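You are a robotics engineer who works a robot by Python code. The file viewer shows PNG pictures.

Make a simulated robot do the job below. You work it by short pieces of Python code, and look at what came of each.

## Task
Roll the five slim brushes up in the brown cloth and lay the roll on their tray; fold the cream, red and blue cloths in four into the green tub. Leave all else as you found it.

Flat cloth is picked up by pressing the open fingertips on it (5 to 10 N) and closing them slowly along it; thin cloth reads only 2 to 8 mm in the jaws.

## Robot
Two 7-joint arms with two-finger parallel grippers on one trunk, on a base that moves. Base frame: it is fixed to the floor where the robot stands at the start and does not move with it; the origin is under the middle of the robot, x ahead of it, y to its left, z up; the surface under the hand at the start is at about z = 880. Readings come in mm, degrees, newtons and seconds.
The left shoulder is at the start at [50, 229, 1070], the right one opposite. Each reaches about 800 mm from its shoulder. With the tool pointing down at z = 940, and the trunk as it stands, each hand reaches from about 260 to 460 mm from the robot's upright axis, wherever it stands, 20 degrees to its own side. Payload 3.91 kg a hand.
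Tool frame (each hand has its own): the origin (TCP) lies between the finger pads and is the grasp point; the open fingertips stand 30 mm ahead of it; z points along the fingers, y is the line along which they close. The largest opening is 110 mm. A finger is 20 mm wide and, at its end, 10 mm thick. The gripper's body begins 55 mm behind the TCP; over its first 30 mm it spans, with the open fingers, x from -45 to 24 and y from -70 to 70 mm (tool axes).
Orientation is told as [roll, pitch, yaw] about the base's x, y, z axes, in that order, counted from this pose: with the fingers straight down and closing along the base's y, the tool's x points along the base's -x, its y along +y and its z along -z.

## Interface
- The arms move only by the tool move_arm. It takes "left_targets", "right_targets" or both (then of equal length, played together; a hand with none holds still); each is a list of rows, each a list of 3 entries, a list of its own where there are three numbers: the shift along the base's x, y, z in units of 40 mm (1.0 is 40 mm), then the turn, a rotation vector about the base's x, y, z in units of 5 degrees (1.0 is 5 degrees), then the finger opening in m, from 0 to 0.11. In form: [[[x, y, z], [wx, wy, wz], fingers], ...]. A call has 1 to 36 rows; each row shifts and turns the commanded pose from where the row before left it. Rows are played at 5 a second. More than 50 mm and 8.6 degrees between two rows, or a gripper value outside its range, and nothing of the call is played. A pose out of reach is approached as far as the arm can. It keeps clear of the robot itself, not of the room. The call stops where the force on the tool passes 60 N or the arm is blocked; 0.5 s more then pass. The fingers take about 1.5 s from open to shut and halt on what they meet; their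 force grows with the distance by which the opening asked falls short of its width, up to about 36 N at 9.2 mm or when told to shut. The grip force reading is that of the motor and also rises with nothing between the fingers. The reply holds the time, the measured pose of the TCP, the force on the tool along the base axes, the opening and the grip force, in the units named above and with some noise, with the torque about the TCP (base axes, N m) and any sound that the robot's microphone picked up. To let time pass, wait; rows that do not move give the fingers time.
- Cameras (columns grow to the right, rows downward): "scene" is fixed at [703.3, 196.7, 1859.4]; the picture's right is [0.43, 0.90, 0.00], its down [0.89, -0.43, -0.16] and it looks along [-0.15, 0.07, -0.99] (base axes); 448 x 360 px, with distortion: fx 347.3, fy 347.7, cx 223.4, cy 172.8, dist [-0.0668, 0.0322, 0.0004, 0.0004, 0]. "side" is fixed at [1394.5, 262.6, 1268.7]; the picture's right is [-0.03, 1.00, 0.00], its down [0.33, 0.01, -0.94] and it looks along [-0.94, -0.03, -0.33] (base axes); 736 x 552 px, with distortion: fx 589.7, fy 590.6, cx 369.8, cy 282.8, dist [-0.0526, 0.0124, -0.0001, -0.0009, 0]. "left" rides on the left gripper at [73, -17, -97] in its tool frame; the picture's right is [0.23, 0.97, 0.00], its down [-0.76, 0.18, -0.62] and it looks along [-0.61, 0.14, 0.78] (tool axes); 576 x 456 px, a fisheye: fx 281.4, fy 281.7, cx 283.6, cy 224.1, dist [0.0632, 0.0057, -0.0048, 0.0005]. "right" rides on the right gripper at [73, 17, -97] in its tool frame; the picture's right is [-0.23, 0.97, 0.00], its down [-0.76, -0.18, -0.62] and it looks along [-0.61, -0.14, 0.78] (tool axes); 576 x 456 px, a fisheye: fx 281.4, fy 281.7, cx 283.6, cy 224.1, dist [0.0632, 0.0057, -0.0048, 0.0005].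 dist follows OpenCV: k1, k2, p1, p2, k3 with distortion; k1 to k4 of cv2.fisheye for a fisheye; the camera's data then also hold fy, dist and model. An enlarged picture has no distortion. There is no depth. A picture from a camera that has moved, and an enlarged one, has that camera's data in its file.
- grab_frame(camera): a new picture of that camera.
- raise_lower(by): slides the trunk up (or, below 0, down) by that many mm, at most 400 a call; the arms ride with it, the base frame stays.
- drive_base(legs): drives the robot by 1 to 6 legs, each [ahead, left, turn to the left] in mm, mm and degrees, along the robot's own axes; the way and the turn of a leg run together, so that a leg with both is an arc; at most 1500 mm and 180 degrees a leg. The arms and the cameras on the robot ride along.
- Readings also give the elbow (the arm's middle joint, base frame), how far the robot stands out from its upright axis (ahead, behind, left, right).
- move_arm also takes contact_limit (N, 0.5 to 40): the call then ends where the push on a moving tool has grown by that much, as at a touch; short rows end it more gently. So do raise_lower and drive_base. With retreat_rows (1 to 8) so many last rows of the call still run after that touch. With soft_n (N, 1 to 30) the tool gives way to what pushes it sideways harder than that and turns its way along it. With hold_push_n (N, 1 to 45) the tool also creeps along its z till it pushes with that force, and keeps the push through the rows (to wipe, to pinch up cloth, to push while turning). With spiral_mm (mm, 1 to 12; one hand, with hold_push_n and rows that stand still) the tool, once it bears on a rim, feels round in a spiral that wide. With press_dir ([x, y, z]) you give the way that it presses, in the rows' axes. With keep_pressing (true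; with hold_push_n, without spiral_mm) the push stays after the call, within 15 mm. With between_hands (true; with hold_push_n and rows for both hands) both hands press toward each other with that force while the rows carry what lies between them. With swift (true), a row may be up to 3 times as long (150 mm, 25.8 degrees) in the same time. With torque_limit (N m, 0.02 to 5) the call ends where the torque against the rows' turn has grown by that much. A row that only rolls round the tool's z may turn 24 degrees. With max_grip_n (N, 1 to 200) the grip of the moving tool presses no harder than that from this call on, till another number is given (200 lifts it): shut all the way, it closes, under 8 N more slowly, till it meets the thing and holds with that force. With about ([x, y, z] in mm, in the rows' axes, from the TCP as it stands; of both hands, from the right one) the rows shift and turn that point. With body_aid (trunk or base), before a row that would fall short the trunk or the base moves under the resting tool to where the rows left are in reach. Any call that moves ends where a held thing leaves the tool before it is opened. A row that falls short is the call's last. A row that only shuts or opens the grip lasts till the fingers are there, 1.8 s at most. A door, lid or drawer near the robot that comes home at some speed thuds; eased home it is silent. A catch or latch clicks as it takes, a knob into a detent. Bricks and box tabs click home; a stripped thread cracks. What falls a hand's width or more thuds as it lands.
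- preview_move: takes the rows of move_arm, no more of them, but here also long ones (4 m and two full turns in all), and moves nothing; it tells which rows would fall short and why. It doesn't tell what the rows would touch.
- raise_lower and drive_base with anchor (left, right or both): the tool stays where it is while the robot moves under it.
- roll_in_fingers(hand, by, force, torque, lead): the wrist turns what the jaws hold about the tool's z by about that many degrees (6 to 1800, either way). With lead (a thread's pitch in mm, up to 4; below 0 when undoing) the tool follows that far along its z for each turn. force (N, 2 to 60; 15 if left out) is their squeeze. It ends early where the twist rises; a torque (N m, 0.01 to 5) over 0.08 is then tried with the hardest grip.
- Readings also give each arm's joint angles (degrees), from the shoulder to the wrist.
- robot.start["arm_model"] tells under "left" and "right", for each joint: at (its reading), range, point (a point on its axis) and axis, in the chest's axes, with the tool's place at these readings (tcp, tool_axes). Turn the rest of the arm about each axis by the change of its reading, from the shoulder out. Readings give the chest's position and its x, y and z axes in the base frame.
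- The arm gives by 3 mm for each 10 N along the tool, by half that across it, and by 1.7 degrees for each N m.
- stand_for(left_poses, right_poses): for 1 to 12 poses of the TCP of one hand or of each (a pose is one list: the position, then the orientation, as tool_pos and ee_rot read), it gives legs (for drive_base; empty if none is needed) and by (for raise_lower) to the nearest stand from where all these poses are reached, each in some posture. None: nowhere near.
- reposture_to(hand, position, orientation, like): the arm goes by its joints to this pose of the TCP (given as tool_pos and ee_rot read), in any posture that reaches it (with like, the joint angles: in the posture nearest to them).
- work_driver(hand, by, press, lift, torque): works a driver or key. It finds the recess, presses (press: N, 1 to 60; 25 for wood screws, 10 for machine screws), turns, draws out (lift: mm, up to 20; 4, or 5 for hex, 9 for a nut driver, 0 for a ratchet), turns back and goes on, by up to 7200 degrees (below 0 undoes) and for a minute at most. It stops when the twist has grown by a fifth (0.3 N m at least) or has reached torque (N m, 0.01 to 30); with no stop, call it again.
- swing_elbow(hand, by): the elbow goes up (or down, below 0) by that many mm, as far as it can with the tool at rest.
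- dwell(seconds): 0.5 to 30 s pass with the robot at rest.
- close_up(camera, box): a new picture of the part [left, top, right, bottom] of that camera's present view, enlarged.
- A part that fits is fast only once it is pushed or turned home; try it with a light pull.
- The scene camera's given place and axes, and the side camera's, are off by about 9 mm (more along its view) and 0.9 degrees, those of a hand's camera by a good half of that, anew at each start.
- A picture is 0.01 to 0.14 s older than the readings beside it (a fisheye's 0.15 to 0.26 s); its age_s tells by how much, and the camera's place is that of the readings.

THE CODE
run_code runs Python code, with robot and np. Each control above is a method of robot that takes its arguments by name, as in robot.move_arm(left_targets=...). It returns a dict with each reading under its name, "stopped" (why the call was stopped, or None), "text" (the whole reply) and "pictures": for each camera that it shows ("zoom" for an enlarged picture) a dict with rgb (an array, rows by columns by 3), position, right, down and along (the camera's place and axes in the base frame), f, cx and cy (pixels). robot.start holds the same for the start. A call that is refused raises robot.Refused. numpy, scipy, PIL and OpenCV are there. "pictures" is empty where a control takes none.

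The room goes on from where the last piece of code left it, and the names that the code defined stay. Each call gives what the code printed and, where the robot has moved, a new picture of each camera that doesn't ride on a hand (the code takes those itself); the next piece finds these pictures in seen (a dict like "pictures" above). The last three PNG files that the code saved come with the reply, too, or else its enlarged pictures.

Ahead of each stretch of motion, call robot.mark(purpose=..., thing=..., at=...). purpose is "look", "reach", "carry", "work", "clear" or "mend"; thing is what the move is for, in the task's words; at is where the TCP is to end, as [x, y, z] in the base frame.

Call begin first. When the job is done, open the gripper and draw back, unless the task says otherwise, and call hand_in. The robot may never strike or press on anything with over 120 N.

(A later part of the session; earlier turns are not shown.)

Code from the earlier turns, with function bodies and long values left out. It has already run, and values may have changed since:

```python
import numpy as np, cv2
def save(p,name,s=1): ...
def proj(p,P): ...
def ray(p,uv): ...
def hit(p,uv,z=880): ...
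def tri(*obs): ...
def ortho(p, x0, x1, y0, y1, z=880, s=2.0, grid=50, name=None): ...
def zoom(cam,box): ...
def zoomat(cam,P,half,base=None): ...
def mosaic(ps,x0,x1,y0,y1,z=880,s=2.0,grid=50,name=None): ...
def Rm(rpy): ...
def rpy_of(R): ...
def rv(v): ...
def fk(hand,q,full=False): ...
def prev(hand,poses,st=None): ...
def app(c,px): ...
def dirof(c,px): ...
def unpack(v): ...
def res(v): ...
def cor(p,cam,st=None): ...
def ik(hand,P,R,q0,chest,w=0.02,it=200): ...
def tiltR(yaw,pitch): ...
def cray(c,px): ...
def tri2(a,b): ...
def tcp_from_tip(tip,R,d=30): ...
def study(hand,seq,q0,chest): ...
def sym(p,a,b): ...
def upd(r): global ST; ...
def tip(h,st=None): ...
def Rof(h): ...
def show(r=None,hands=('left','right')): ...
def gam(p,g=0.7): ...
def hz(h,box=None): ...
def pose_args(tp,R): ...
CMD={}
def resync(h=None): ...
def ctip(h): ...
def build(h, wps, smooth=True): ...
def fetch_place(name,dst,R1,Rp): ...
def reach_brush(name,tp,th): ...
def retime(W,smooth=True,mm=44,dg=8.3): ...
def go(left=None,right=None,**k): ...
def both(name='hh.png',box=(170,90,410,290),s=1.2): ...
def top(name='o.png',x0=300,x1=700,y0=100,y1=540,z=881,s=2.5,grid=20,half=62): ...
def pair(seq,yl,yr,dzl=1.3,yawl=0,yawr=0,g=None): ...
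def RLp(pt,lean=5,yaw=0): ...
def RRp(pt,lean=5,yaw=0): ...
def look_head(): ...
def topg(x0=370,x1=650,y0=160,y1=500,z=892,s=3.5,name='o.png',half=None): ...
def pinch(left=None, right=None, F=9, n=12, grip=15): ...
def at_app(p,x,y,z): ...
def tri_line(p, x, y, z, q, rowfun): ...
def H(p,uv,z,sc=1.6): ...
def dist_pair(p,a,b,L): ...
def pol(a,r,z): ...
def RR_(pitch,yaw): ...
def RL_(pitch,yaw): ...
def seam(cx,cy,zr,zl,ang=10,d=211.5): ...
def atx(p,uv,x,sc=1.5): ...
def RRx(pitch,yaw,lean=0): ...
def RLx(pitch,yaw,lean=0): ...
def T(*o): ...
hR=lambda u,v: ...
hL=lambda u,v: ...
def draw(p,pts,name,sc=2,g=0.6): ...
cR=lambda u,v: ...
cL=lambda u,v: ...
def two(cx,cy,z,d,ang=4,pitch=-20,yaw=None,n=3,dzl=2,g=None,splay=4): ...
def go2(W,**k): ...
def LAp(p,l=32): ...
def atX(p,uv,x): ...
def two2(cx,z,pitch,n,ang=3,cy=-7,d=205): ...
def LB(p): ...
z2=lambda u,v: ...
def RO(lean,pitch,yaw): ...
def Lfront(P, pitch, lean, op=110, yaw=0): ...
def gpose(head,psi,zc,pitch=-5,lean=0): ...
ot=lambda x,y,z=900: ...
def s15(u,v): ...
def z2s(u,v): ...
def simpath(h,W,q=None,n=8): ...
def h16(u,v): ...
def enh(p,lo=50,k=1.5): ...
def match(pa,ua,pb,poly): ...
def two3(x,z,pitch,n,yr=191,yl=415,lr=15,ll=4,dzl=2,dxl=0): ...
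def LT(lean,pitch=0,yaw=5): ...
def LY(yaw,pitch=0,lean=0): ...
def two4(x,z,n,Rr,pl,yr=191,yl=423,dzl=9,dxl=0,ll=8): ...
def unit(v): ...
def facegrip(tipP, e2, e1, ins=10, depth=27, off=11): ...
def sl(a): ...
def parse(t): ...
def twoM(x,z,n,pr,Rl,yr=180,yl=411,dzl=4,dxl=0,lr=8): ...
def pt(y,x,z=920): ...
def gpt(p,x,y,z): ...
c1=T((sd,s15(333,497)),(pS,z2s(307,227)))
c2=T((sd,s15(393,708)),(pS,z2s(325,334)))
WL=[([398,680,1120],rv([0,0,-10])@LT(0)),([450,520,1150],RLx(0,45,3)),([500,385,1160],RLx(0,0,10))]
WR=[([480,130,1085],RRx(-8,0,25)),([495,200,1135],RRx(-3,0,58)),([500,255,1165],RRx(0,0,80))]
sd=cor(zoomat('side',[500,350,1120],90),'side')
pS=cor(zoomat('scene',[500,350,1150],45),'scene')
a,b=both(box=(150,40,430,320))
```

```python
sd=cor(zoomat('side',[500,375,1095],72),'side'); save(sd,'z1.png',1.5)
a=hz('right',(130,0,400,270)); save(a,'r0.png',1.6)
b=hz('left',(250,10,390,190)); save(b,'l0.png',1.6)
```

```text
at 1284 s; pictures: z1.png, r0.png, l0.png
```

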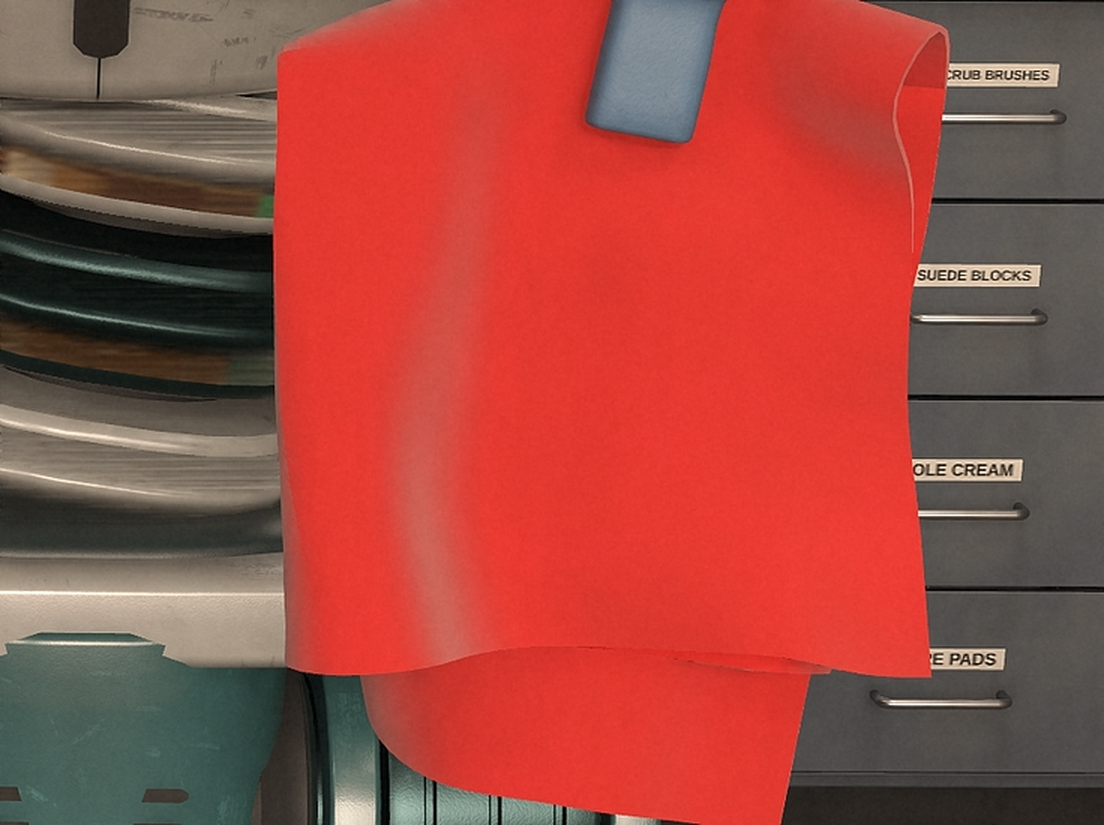

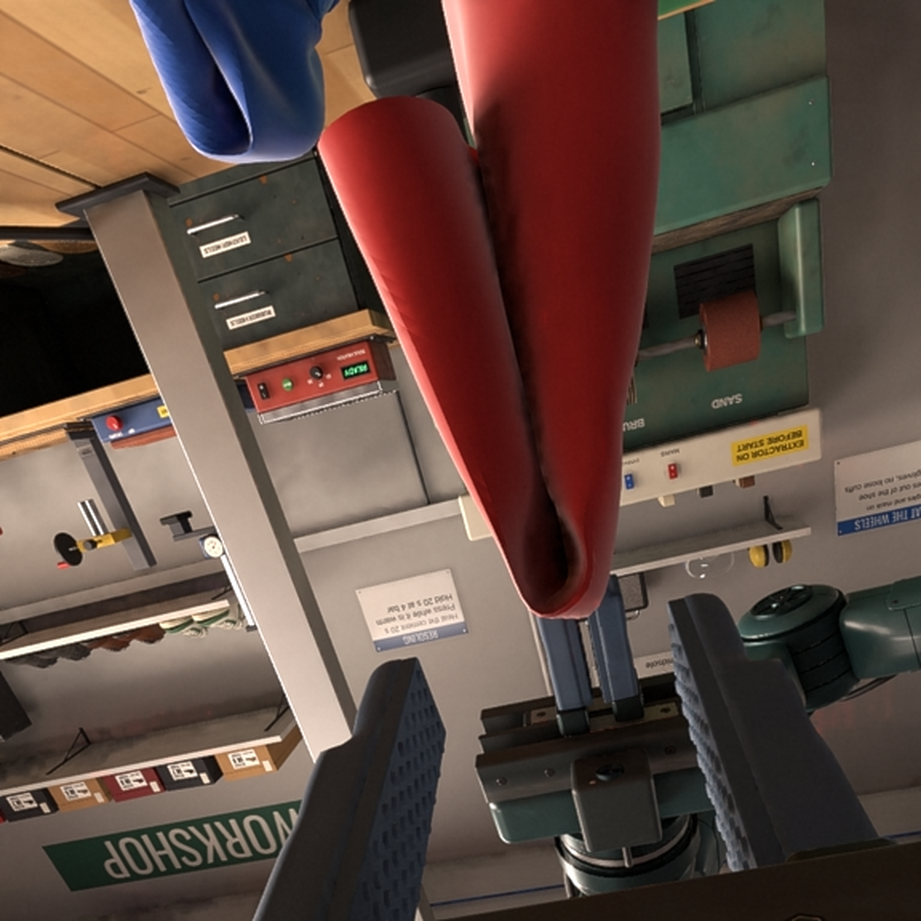

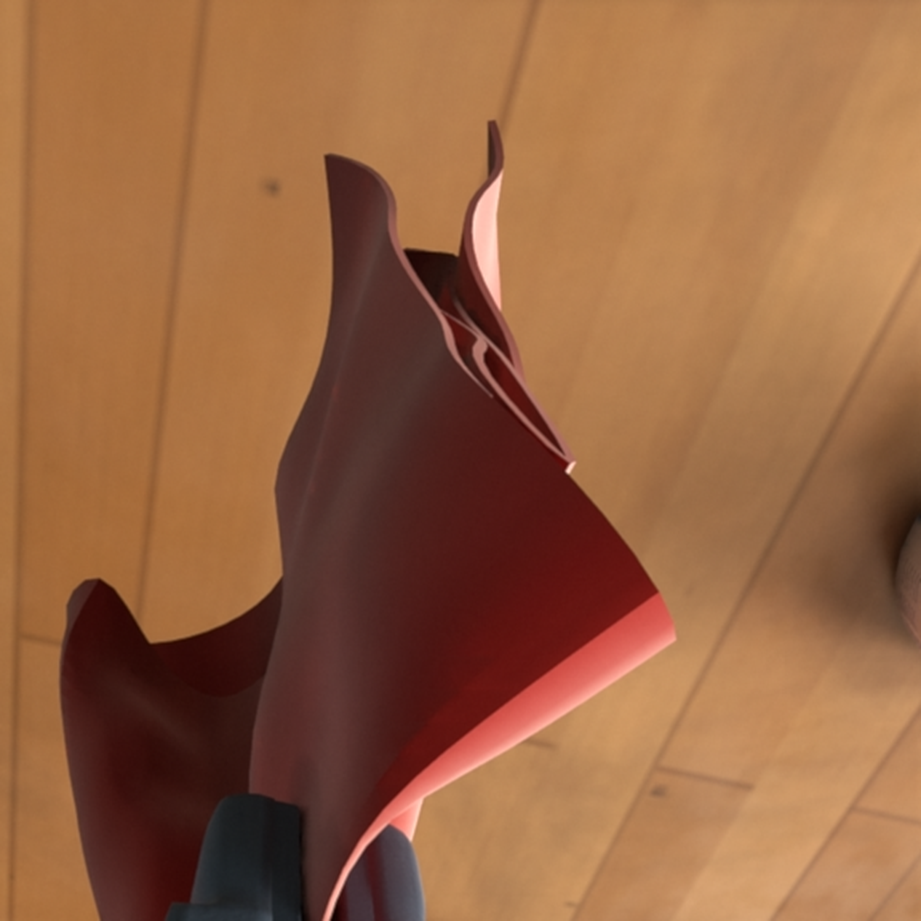

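```python
robot.mark(purpose='carry',thing='red cloth',at=[399,560,977])
r=go(left=[([450,525,1150],RLx(0,45,3),0,7),([398,680,1120],rv([0,0,-8])@LT(0),0,7),([386,738,1088],LT(-2),0,4),([386,732,1064],LT(-5),0,3),([391,668,1024],LT(-15),0,5),([396,612,984],LT(-28),0,5),([399,574,953],LT(-35),0,4)],
     right=[([492,185,1135],RRx(-3,0,55),40,7),([470,100,1070],RRx(-10,0,15),30,8)])
a=hz('left'); save(a,'l0.png',1.6)
sd=cor(zoomat('side',[400,610,950],90),'side'); save(sd,'z1.png',1.5)
pT=topg(280,520,470,730,920,3.4)
```

```text
t 1291.3 stopped: None {}
  left tip [397.2 573.4 949.9] rot [34.7, 0.1, 5.0] F [0.4, 1.1, 0.3] gap 3.4 grip 12.0 q [  89   42 -117  116   72 -100   83]
  right tip [ 469.9  100.  1070.4] rot [-10.4, -15.0, 92.6] F [0.3, 0.0, -0.3] gap 31.6 grip 0.1 q [ 90  60 -88 118  90 -73 -34]
at 1291 s; pictures: scene, side, l0.png, z1.png, o.png
```

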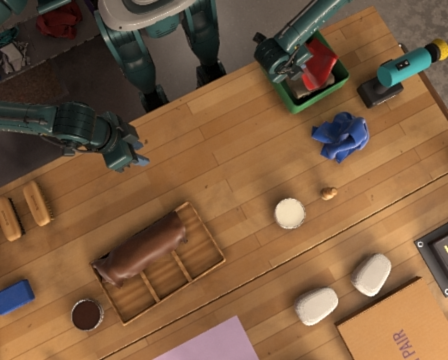

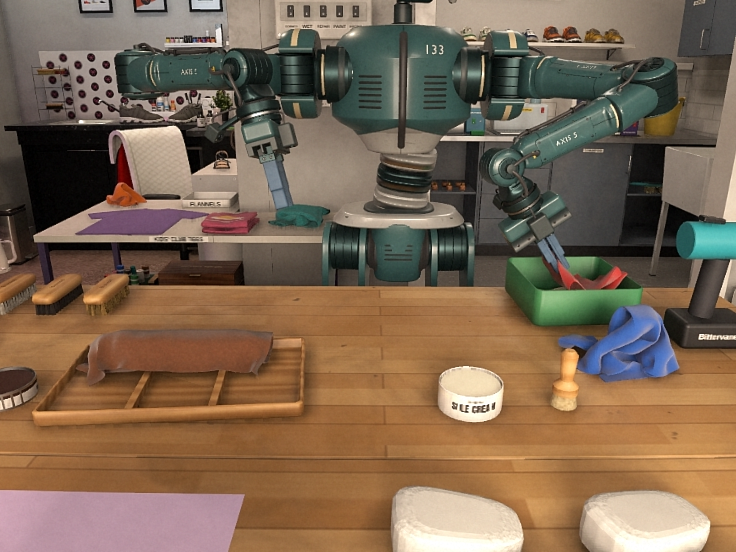

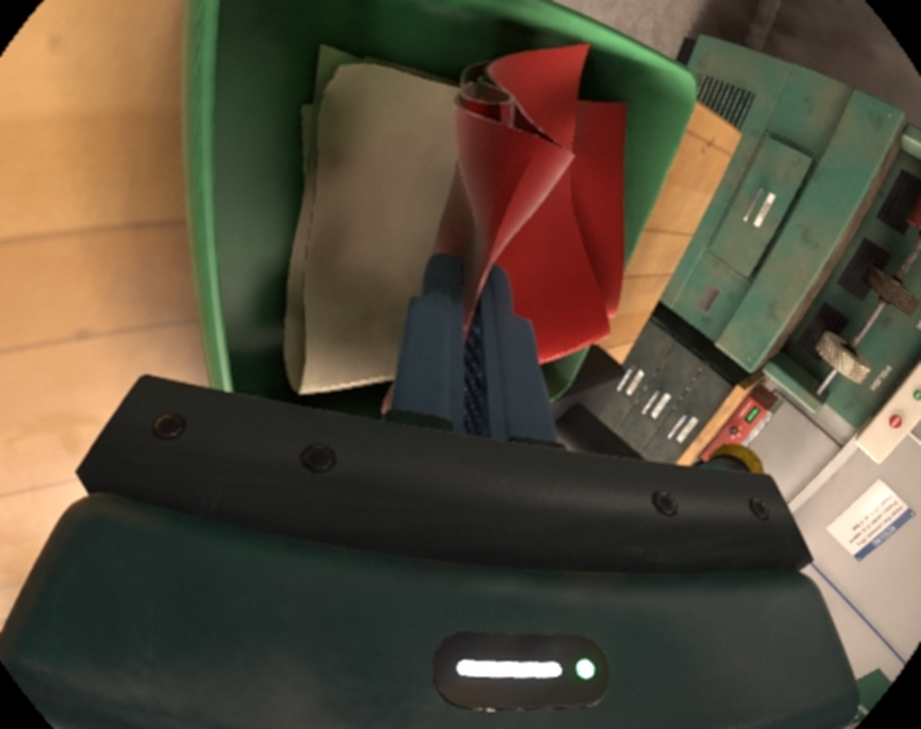

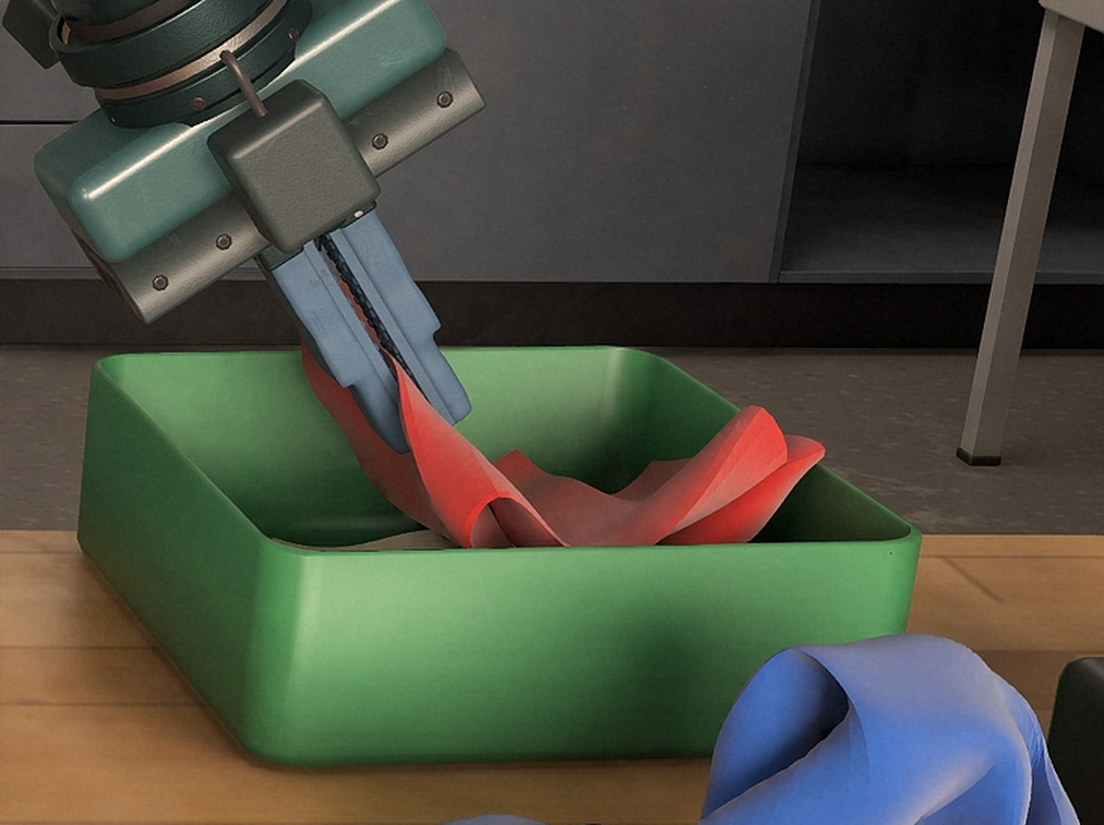

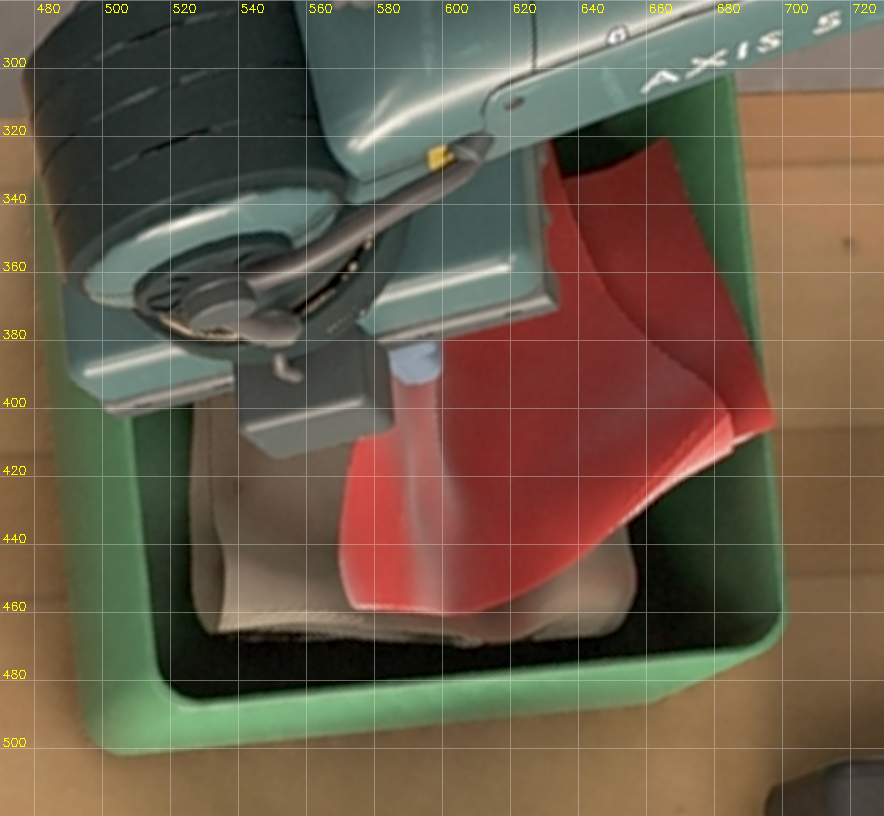

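```python
robot.mark(purpose='carry',thing='red cloth',at=[403,525,945])
r=go(left=[([402,553,943],LT(-34,0,-3),0,3),([404,538,920],LT(-28,0,-9),0,4)],contact_limit=6)
a=hz('left'); save(a,'l0.png',1.6)
sd=cor(zoomat('side',[400,590,950],90),'side'); save(sd,'z1.png',1.5)
pT=topg(280,520,470,730,905,3.4)
```

```text
t 1293.7 stopped: None {}
  left tip [402.7 537.2 916.3] rot [28.0, 0.2, -8.8] F [0.2, 1.5, 0.2] gap 3.4 grip 11.9 q [  87   39 -119  118   65  -91   76]
at 1294 s; pictures: scene, side, l0.png, z1.png, o.png
```

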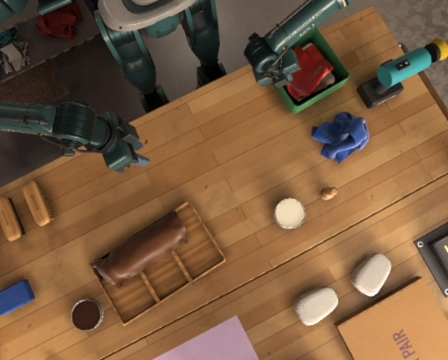

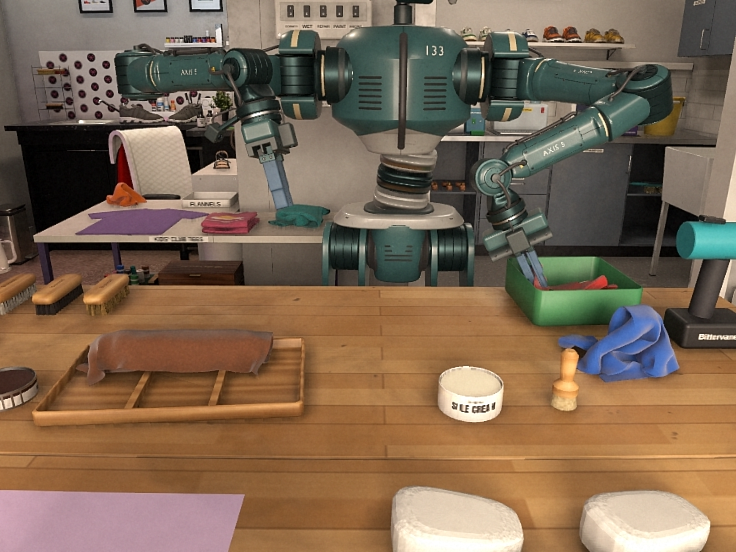

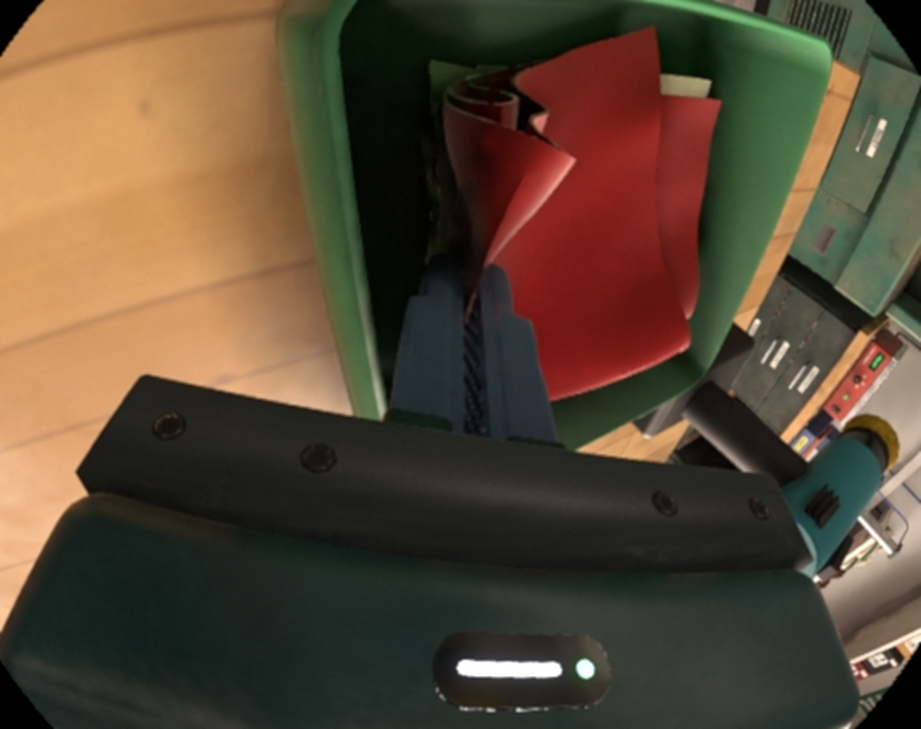

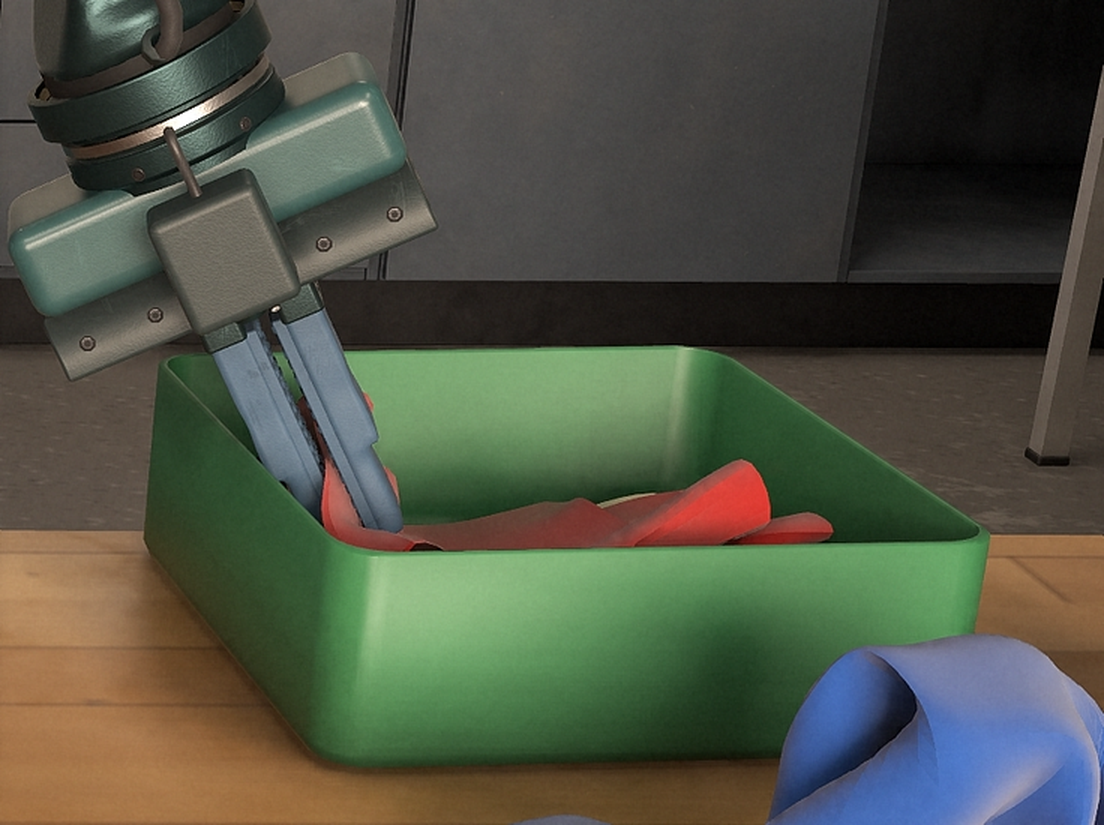

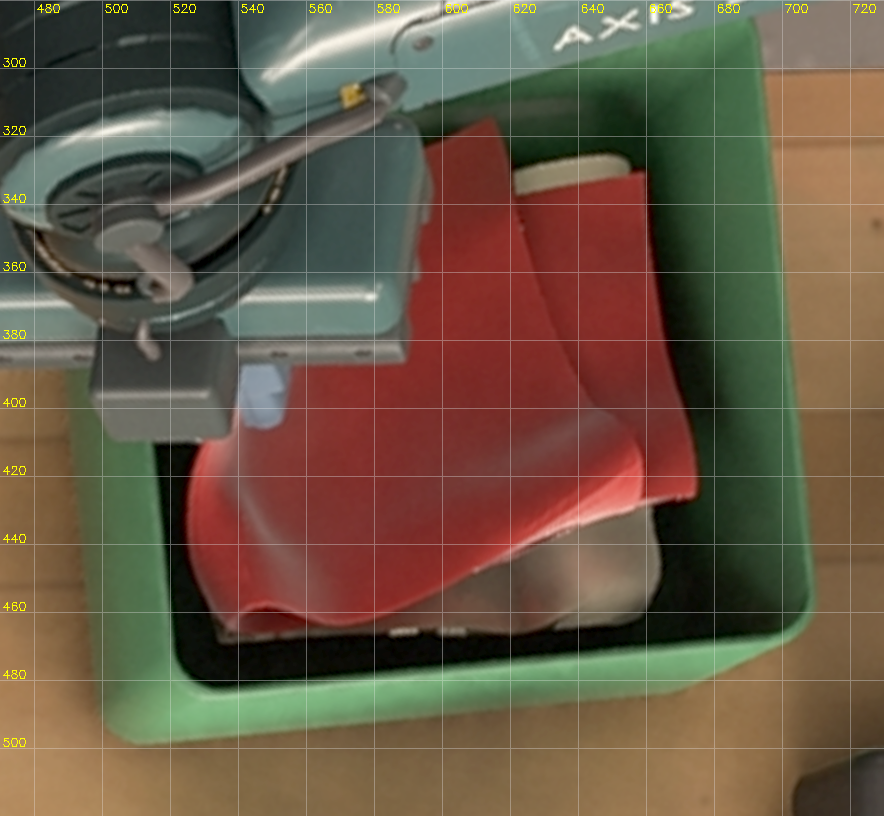

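```python
resync('left'); CMD['left'][2]=0.0
WL=[([401,560,960],LT(-22,-3,-5)),([403,585,1040],LT(-8,-8,-8)),([425,560,1120],RLx(0,55,8)),([500,385,1163],RLx(0,0,12))]
WR=[([470,100,1070],RRx(-10,0,15)),([478,125,1090],RRx(-8,0,24)),([490,180,1135],RRx(-4,0,48)),([500,270,1185],RRx(0,0,72))]
simpath('left',WL); simpath('right',WR)
robot.mark(purpose='mend',thing='red cloth',at=[500,391,1192])
r=go(left=[(P,R,0,n) for (P,R),n in zip(WL,(3,4,5,9))],right=[(P,R,g,n) for (P,R),g,n in zip(WR,(30,34,40,44),(3,4,5,9))])
robot.dwell(seconds=1.0)
sd=cor(zoomat('side',[500,365,1110],82),'side'); save(sd,'z1.png',1.5)
pS=cor(zoomat('scene',[500,350,1150],45),'scene'); save(pS,'o.png',2)
a=hz('right',(150,0,420,270)); save(a,'r0.png',1.6)
```

```text
[401 560 960] [  84.   53. -106.  125.   65.  -95.   70.] 0.0 0.0 elbow [ 287.  753. 1244.]
[ 403  585 1040] [ 87.  73. -89. 132.  76. -90.  51.] 0.0 0.0 elbow [ 198.  807. 1264.]
[ 425  560 1120] [ 98.  71. -86. 123.  97. -91.  18.] 0.0 0.0 elbow [ 207.  803. 1289.]
[ 500  385 1163] [103.  36. -88.  96. 107. -88. -28.] 0.0 0.0 elbow [ 342.  682. 1330.]
[ 470  100 1070] [ 83.  60. -80. 118.  89. -77. -33.] 0.0 0.0 elbow [ 257. -199. 1253.]
[ 478  125 1090] [ 80.  59. -75. 114.  96. -74. -37.] 0.0 0.0 elbow [ 262. -195. 1246.]
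[ 490  180 1135] [ 64.  53. -55. 107. 109. -70. -46.] 0.0 0.0 elbow [ 269. -180. 1195.]
[ 500  270 1185] [ 47.  33. -33. 102. 107. -68. -43.] 0.0 0.0 elbow [ 294.  -99. 1102.]
t 1298.4 stopped: None {}
  left tip [ 499.7  384.8 1163.5] rot [-0.1, -12.1, -89.8] F [-0.8, 1.9, 0.1] gap 3.4 grip 11.8 q [106  36 -92  97 110 -85 -28]
  right tip [ 500.4  269.6 1184.7] rot [-0.2, -72.0, 90.3] F [0.0, 0.0, 0.3] gap 43.5 grip 0.0 q [ 72  48 -70 102 134 -47 -58]
at 1300 s; pictures: scene, side, z1.png, o.png, r0.png
```

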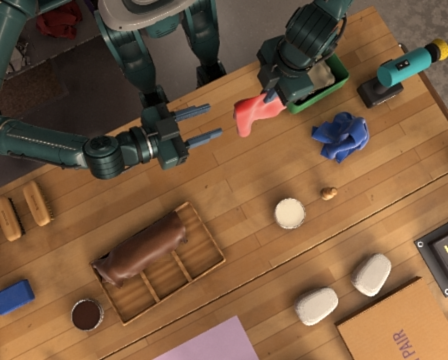

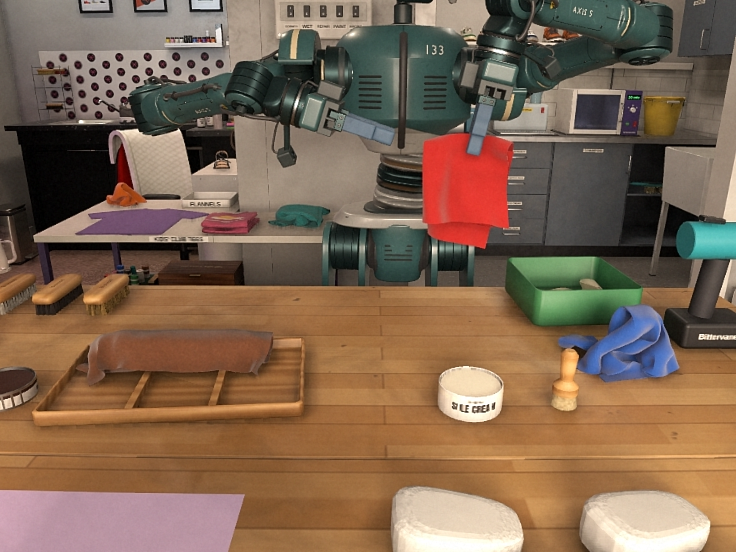

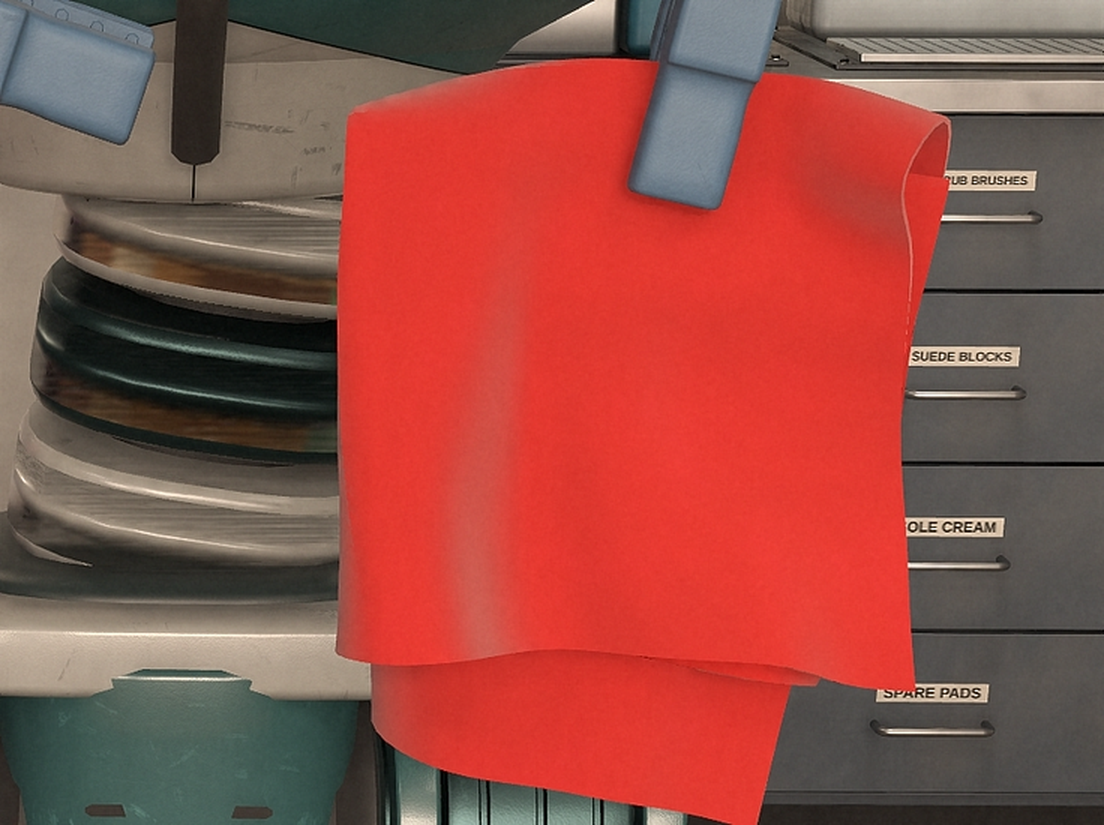

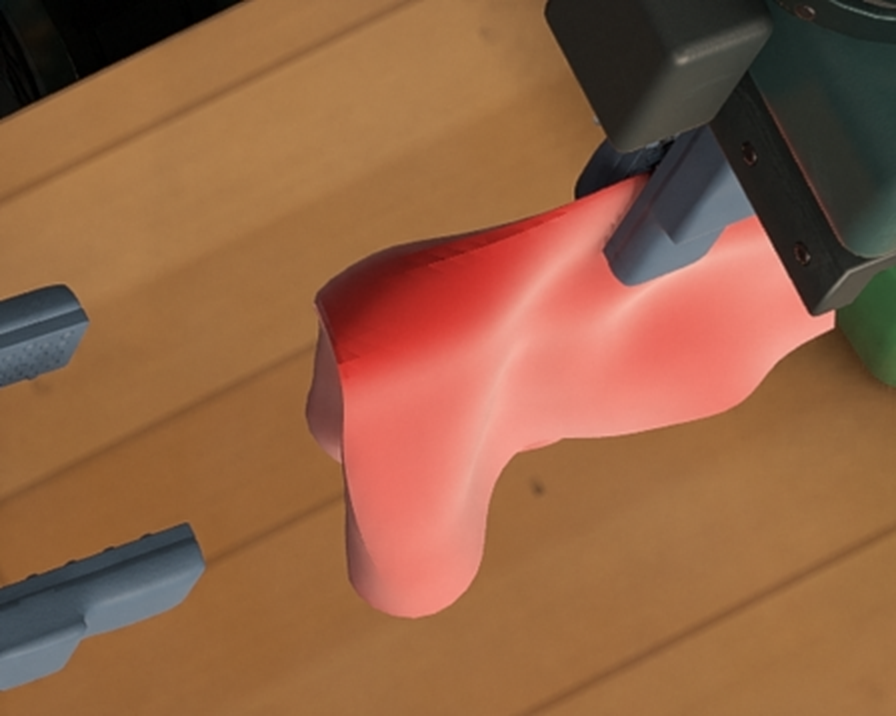

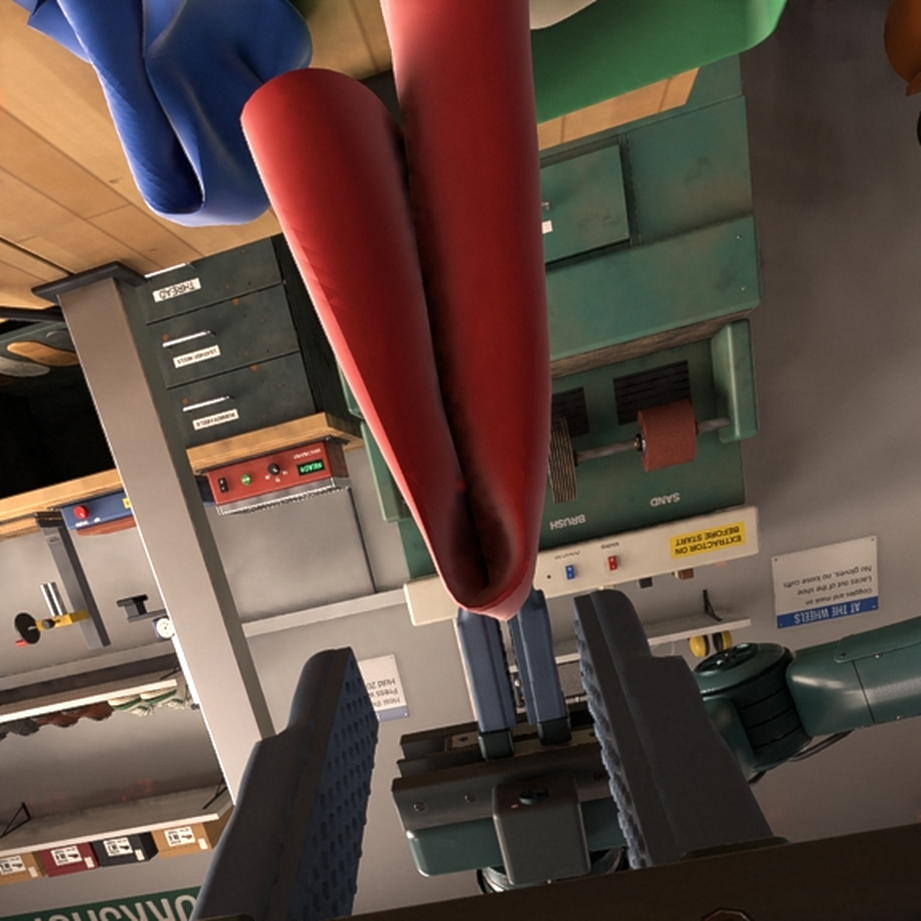

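```python
print('apex',T((sd,s15(350,111)),(a,h16(478,610))), T((pS,z2s(330,335)),(a,h16(478,610))))
print('arch back',T((pS,z2s(317,302)),(a,h16(520,588))))
print('arch front',T((pS,z2s(342,368)),(a,h16(447,585))))
print('front tube end',T((sd,s15(337,652)),(a,h16(310,70))))
print('back tube end',T((sd,s15(373,725)),(pS,z2s(310,425))))
for uv in [(350,111),(600,58),(945,118),(948,178),(912,690),(817,684),(757,825),(675,200)]: print(uv,atX(sd,s15(*uv),503))
```

```text
apex (array([ 499.6,  314.6, 1180.3]), [0.6, 0.6]) (array([ 498.3,  314.8, 1181.4]), [1.3, 1.3])
arch back (array([ 488.2,  316.1, 1178. ]), [0.3, 0.3])
arch front (array([ 504.1,  315.2, 1173.8]), [2.0, 2.0])
front tube end (array([ 510.9,  316.4, 1062. ]), [2.8, 2.8])
back tube end (array([ 470.1,  327.2, 1031.6]), [0.3, 0.3])
(350, 111) [ 503.  314. 1180.]
(600, 58) [ 503.  369. 1192.]
(945, 118) [ 503.  445. 1180.]
(948, 178) [ 503.  447. 1167.]
(912, 690) [ 503.  449. 1050.]
(817, 684) [ 503.  427. 1051.]
(757, 825) [ 503.  415. 1017.]
(675, 200) [ 503.  387. 1161.]
at 1300 s; pictures: none, as the robot has not moved
```

```python
Rv=RRx(0,0,86)
simpath('right',[([480,305,1166],Rv),([480,351,1165],Rv),([497,351,1178],rv([0,80,0])@Rv)])
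robot.mark(purpose='mend',thing='red cloth',at=[480,275,1168])
r=go(right=[([480.5,305,1166],Rv,24,5)])
a=hz('right',(210,100,370,260)); save(a,'r0.png',1.6)
sd=cor(zoomat('side',[500,325,1165],40),'side'); save(sd,'z1.png',1.5)
pS=cor(zoomat('scene',[495,320,1170],22),'scene'); save(pS,'o.png',2)
```

```text
[ 480  305 1166] [ 32.  22. -25. 105. 104. -65. -51.] 0.0 0.0 elbow [ 255.  -50. 1034.]
[ 480  351 1165] [ 34.  17. -30. 103.  99. -60. -49.] 0.0 0.0 elbow [ 269.  -24. 1034.]
[ 497  351 1178] [ 38.  15. -29.  95. 106. -65.  25.] 0.0 0.0 elbow [ 285.  -10. 1043.]
t 1300.9 stopped: None {}
  right tip [ 480.8  304.9 1166.1] rot [1.9, -86.3, 88.0] F [0.5, 0.0, 0.2] gap 23.6 grip 0.1 q [ 56  44 -63 104 142 -38 -73]
at 1301 s; pictures: scene, side, r0.png, z1.png, o.png
```

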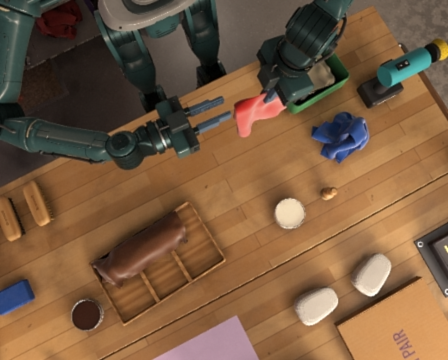

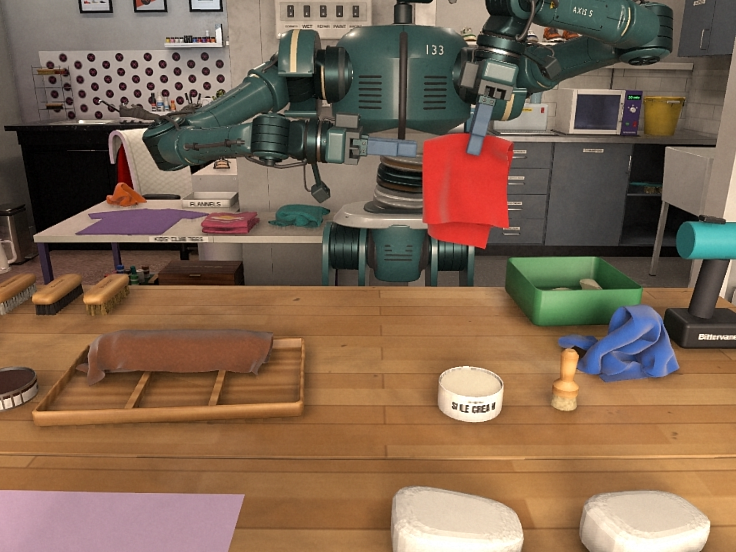

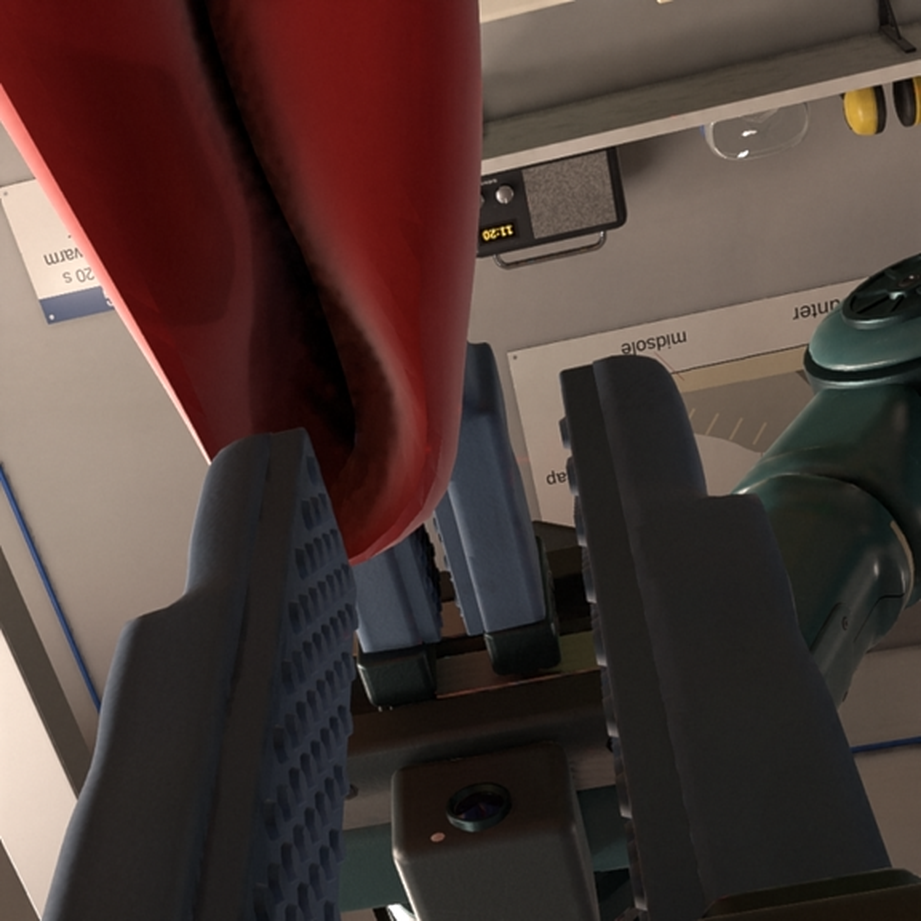

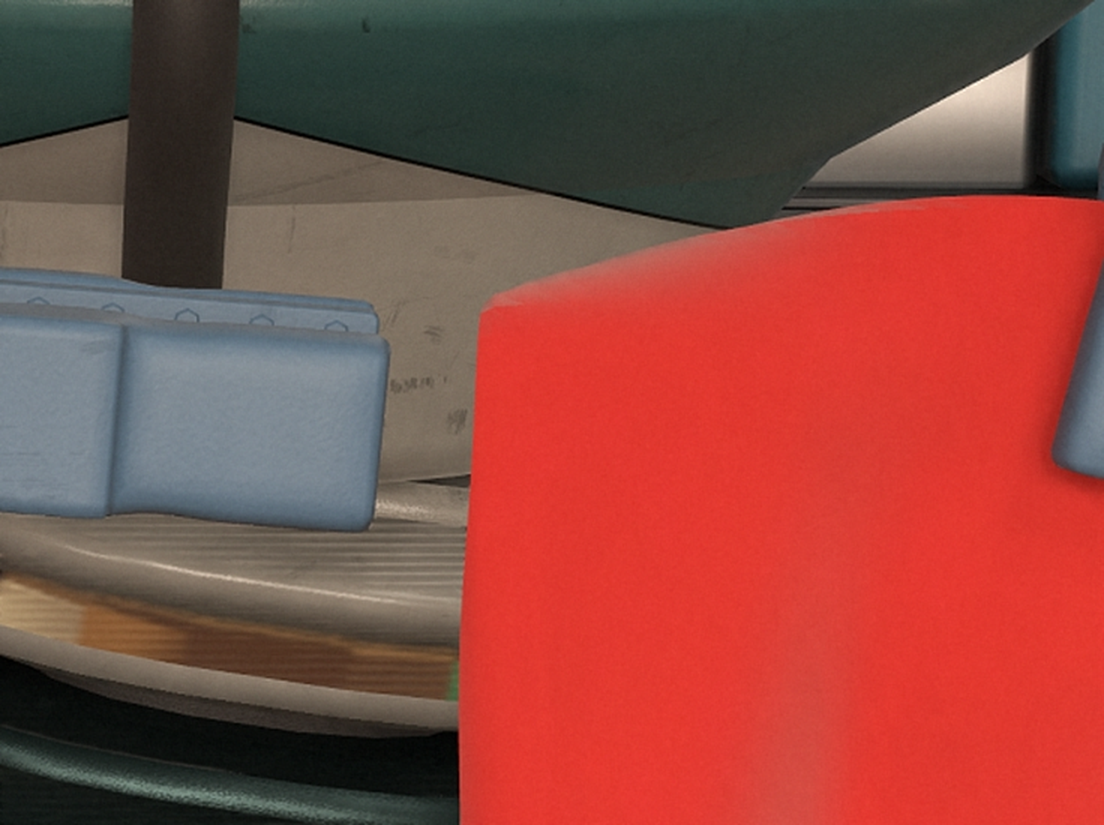

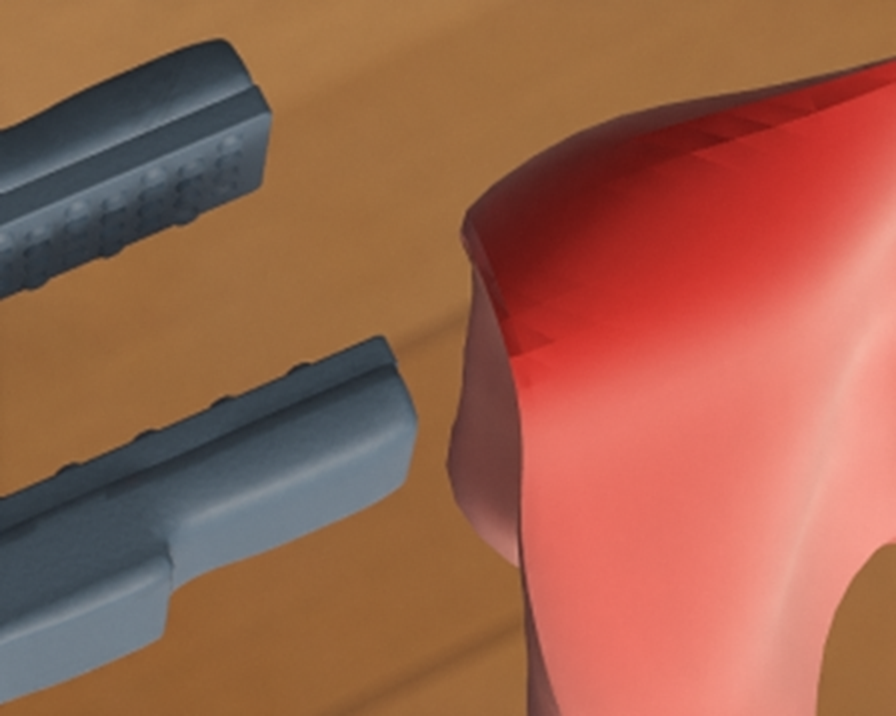

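```python
robot.mark(purpose='mend',thing='red cloth',at=[479,320,1166])
r=go(right=[([477.8,313,1164.5],Rv,24,2),([479,349,1164],Rv,24,6)])
a=hz('right',(200,70,400,270)); save(a,'r0.png',1.6)
sd=cor(zoomat('side',[500,365,1110],82),'side'); save(sd,'z1.png',1.5)
pS=cor(zoomat('scene',[495,340,1170],30),'scene'); save(pS,'o.png',2)
```

```text
t 1302.7 stopped: None {}
  right tip [ 479.3  348.8 1163.9] rot [2.8, -86.2, 87.1] F [0.6, -0.9, 0.5] gap 23.6 grip 0.0 q [ 60  38 -68 103 139 -33 -70]
at 1303 s; pictures: scene, side, r0.png, z1.png, o.png
```

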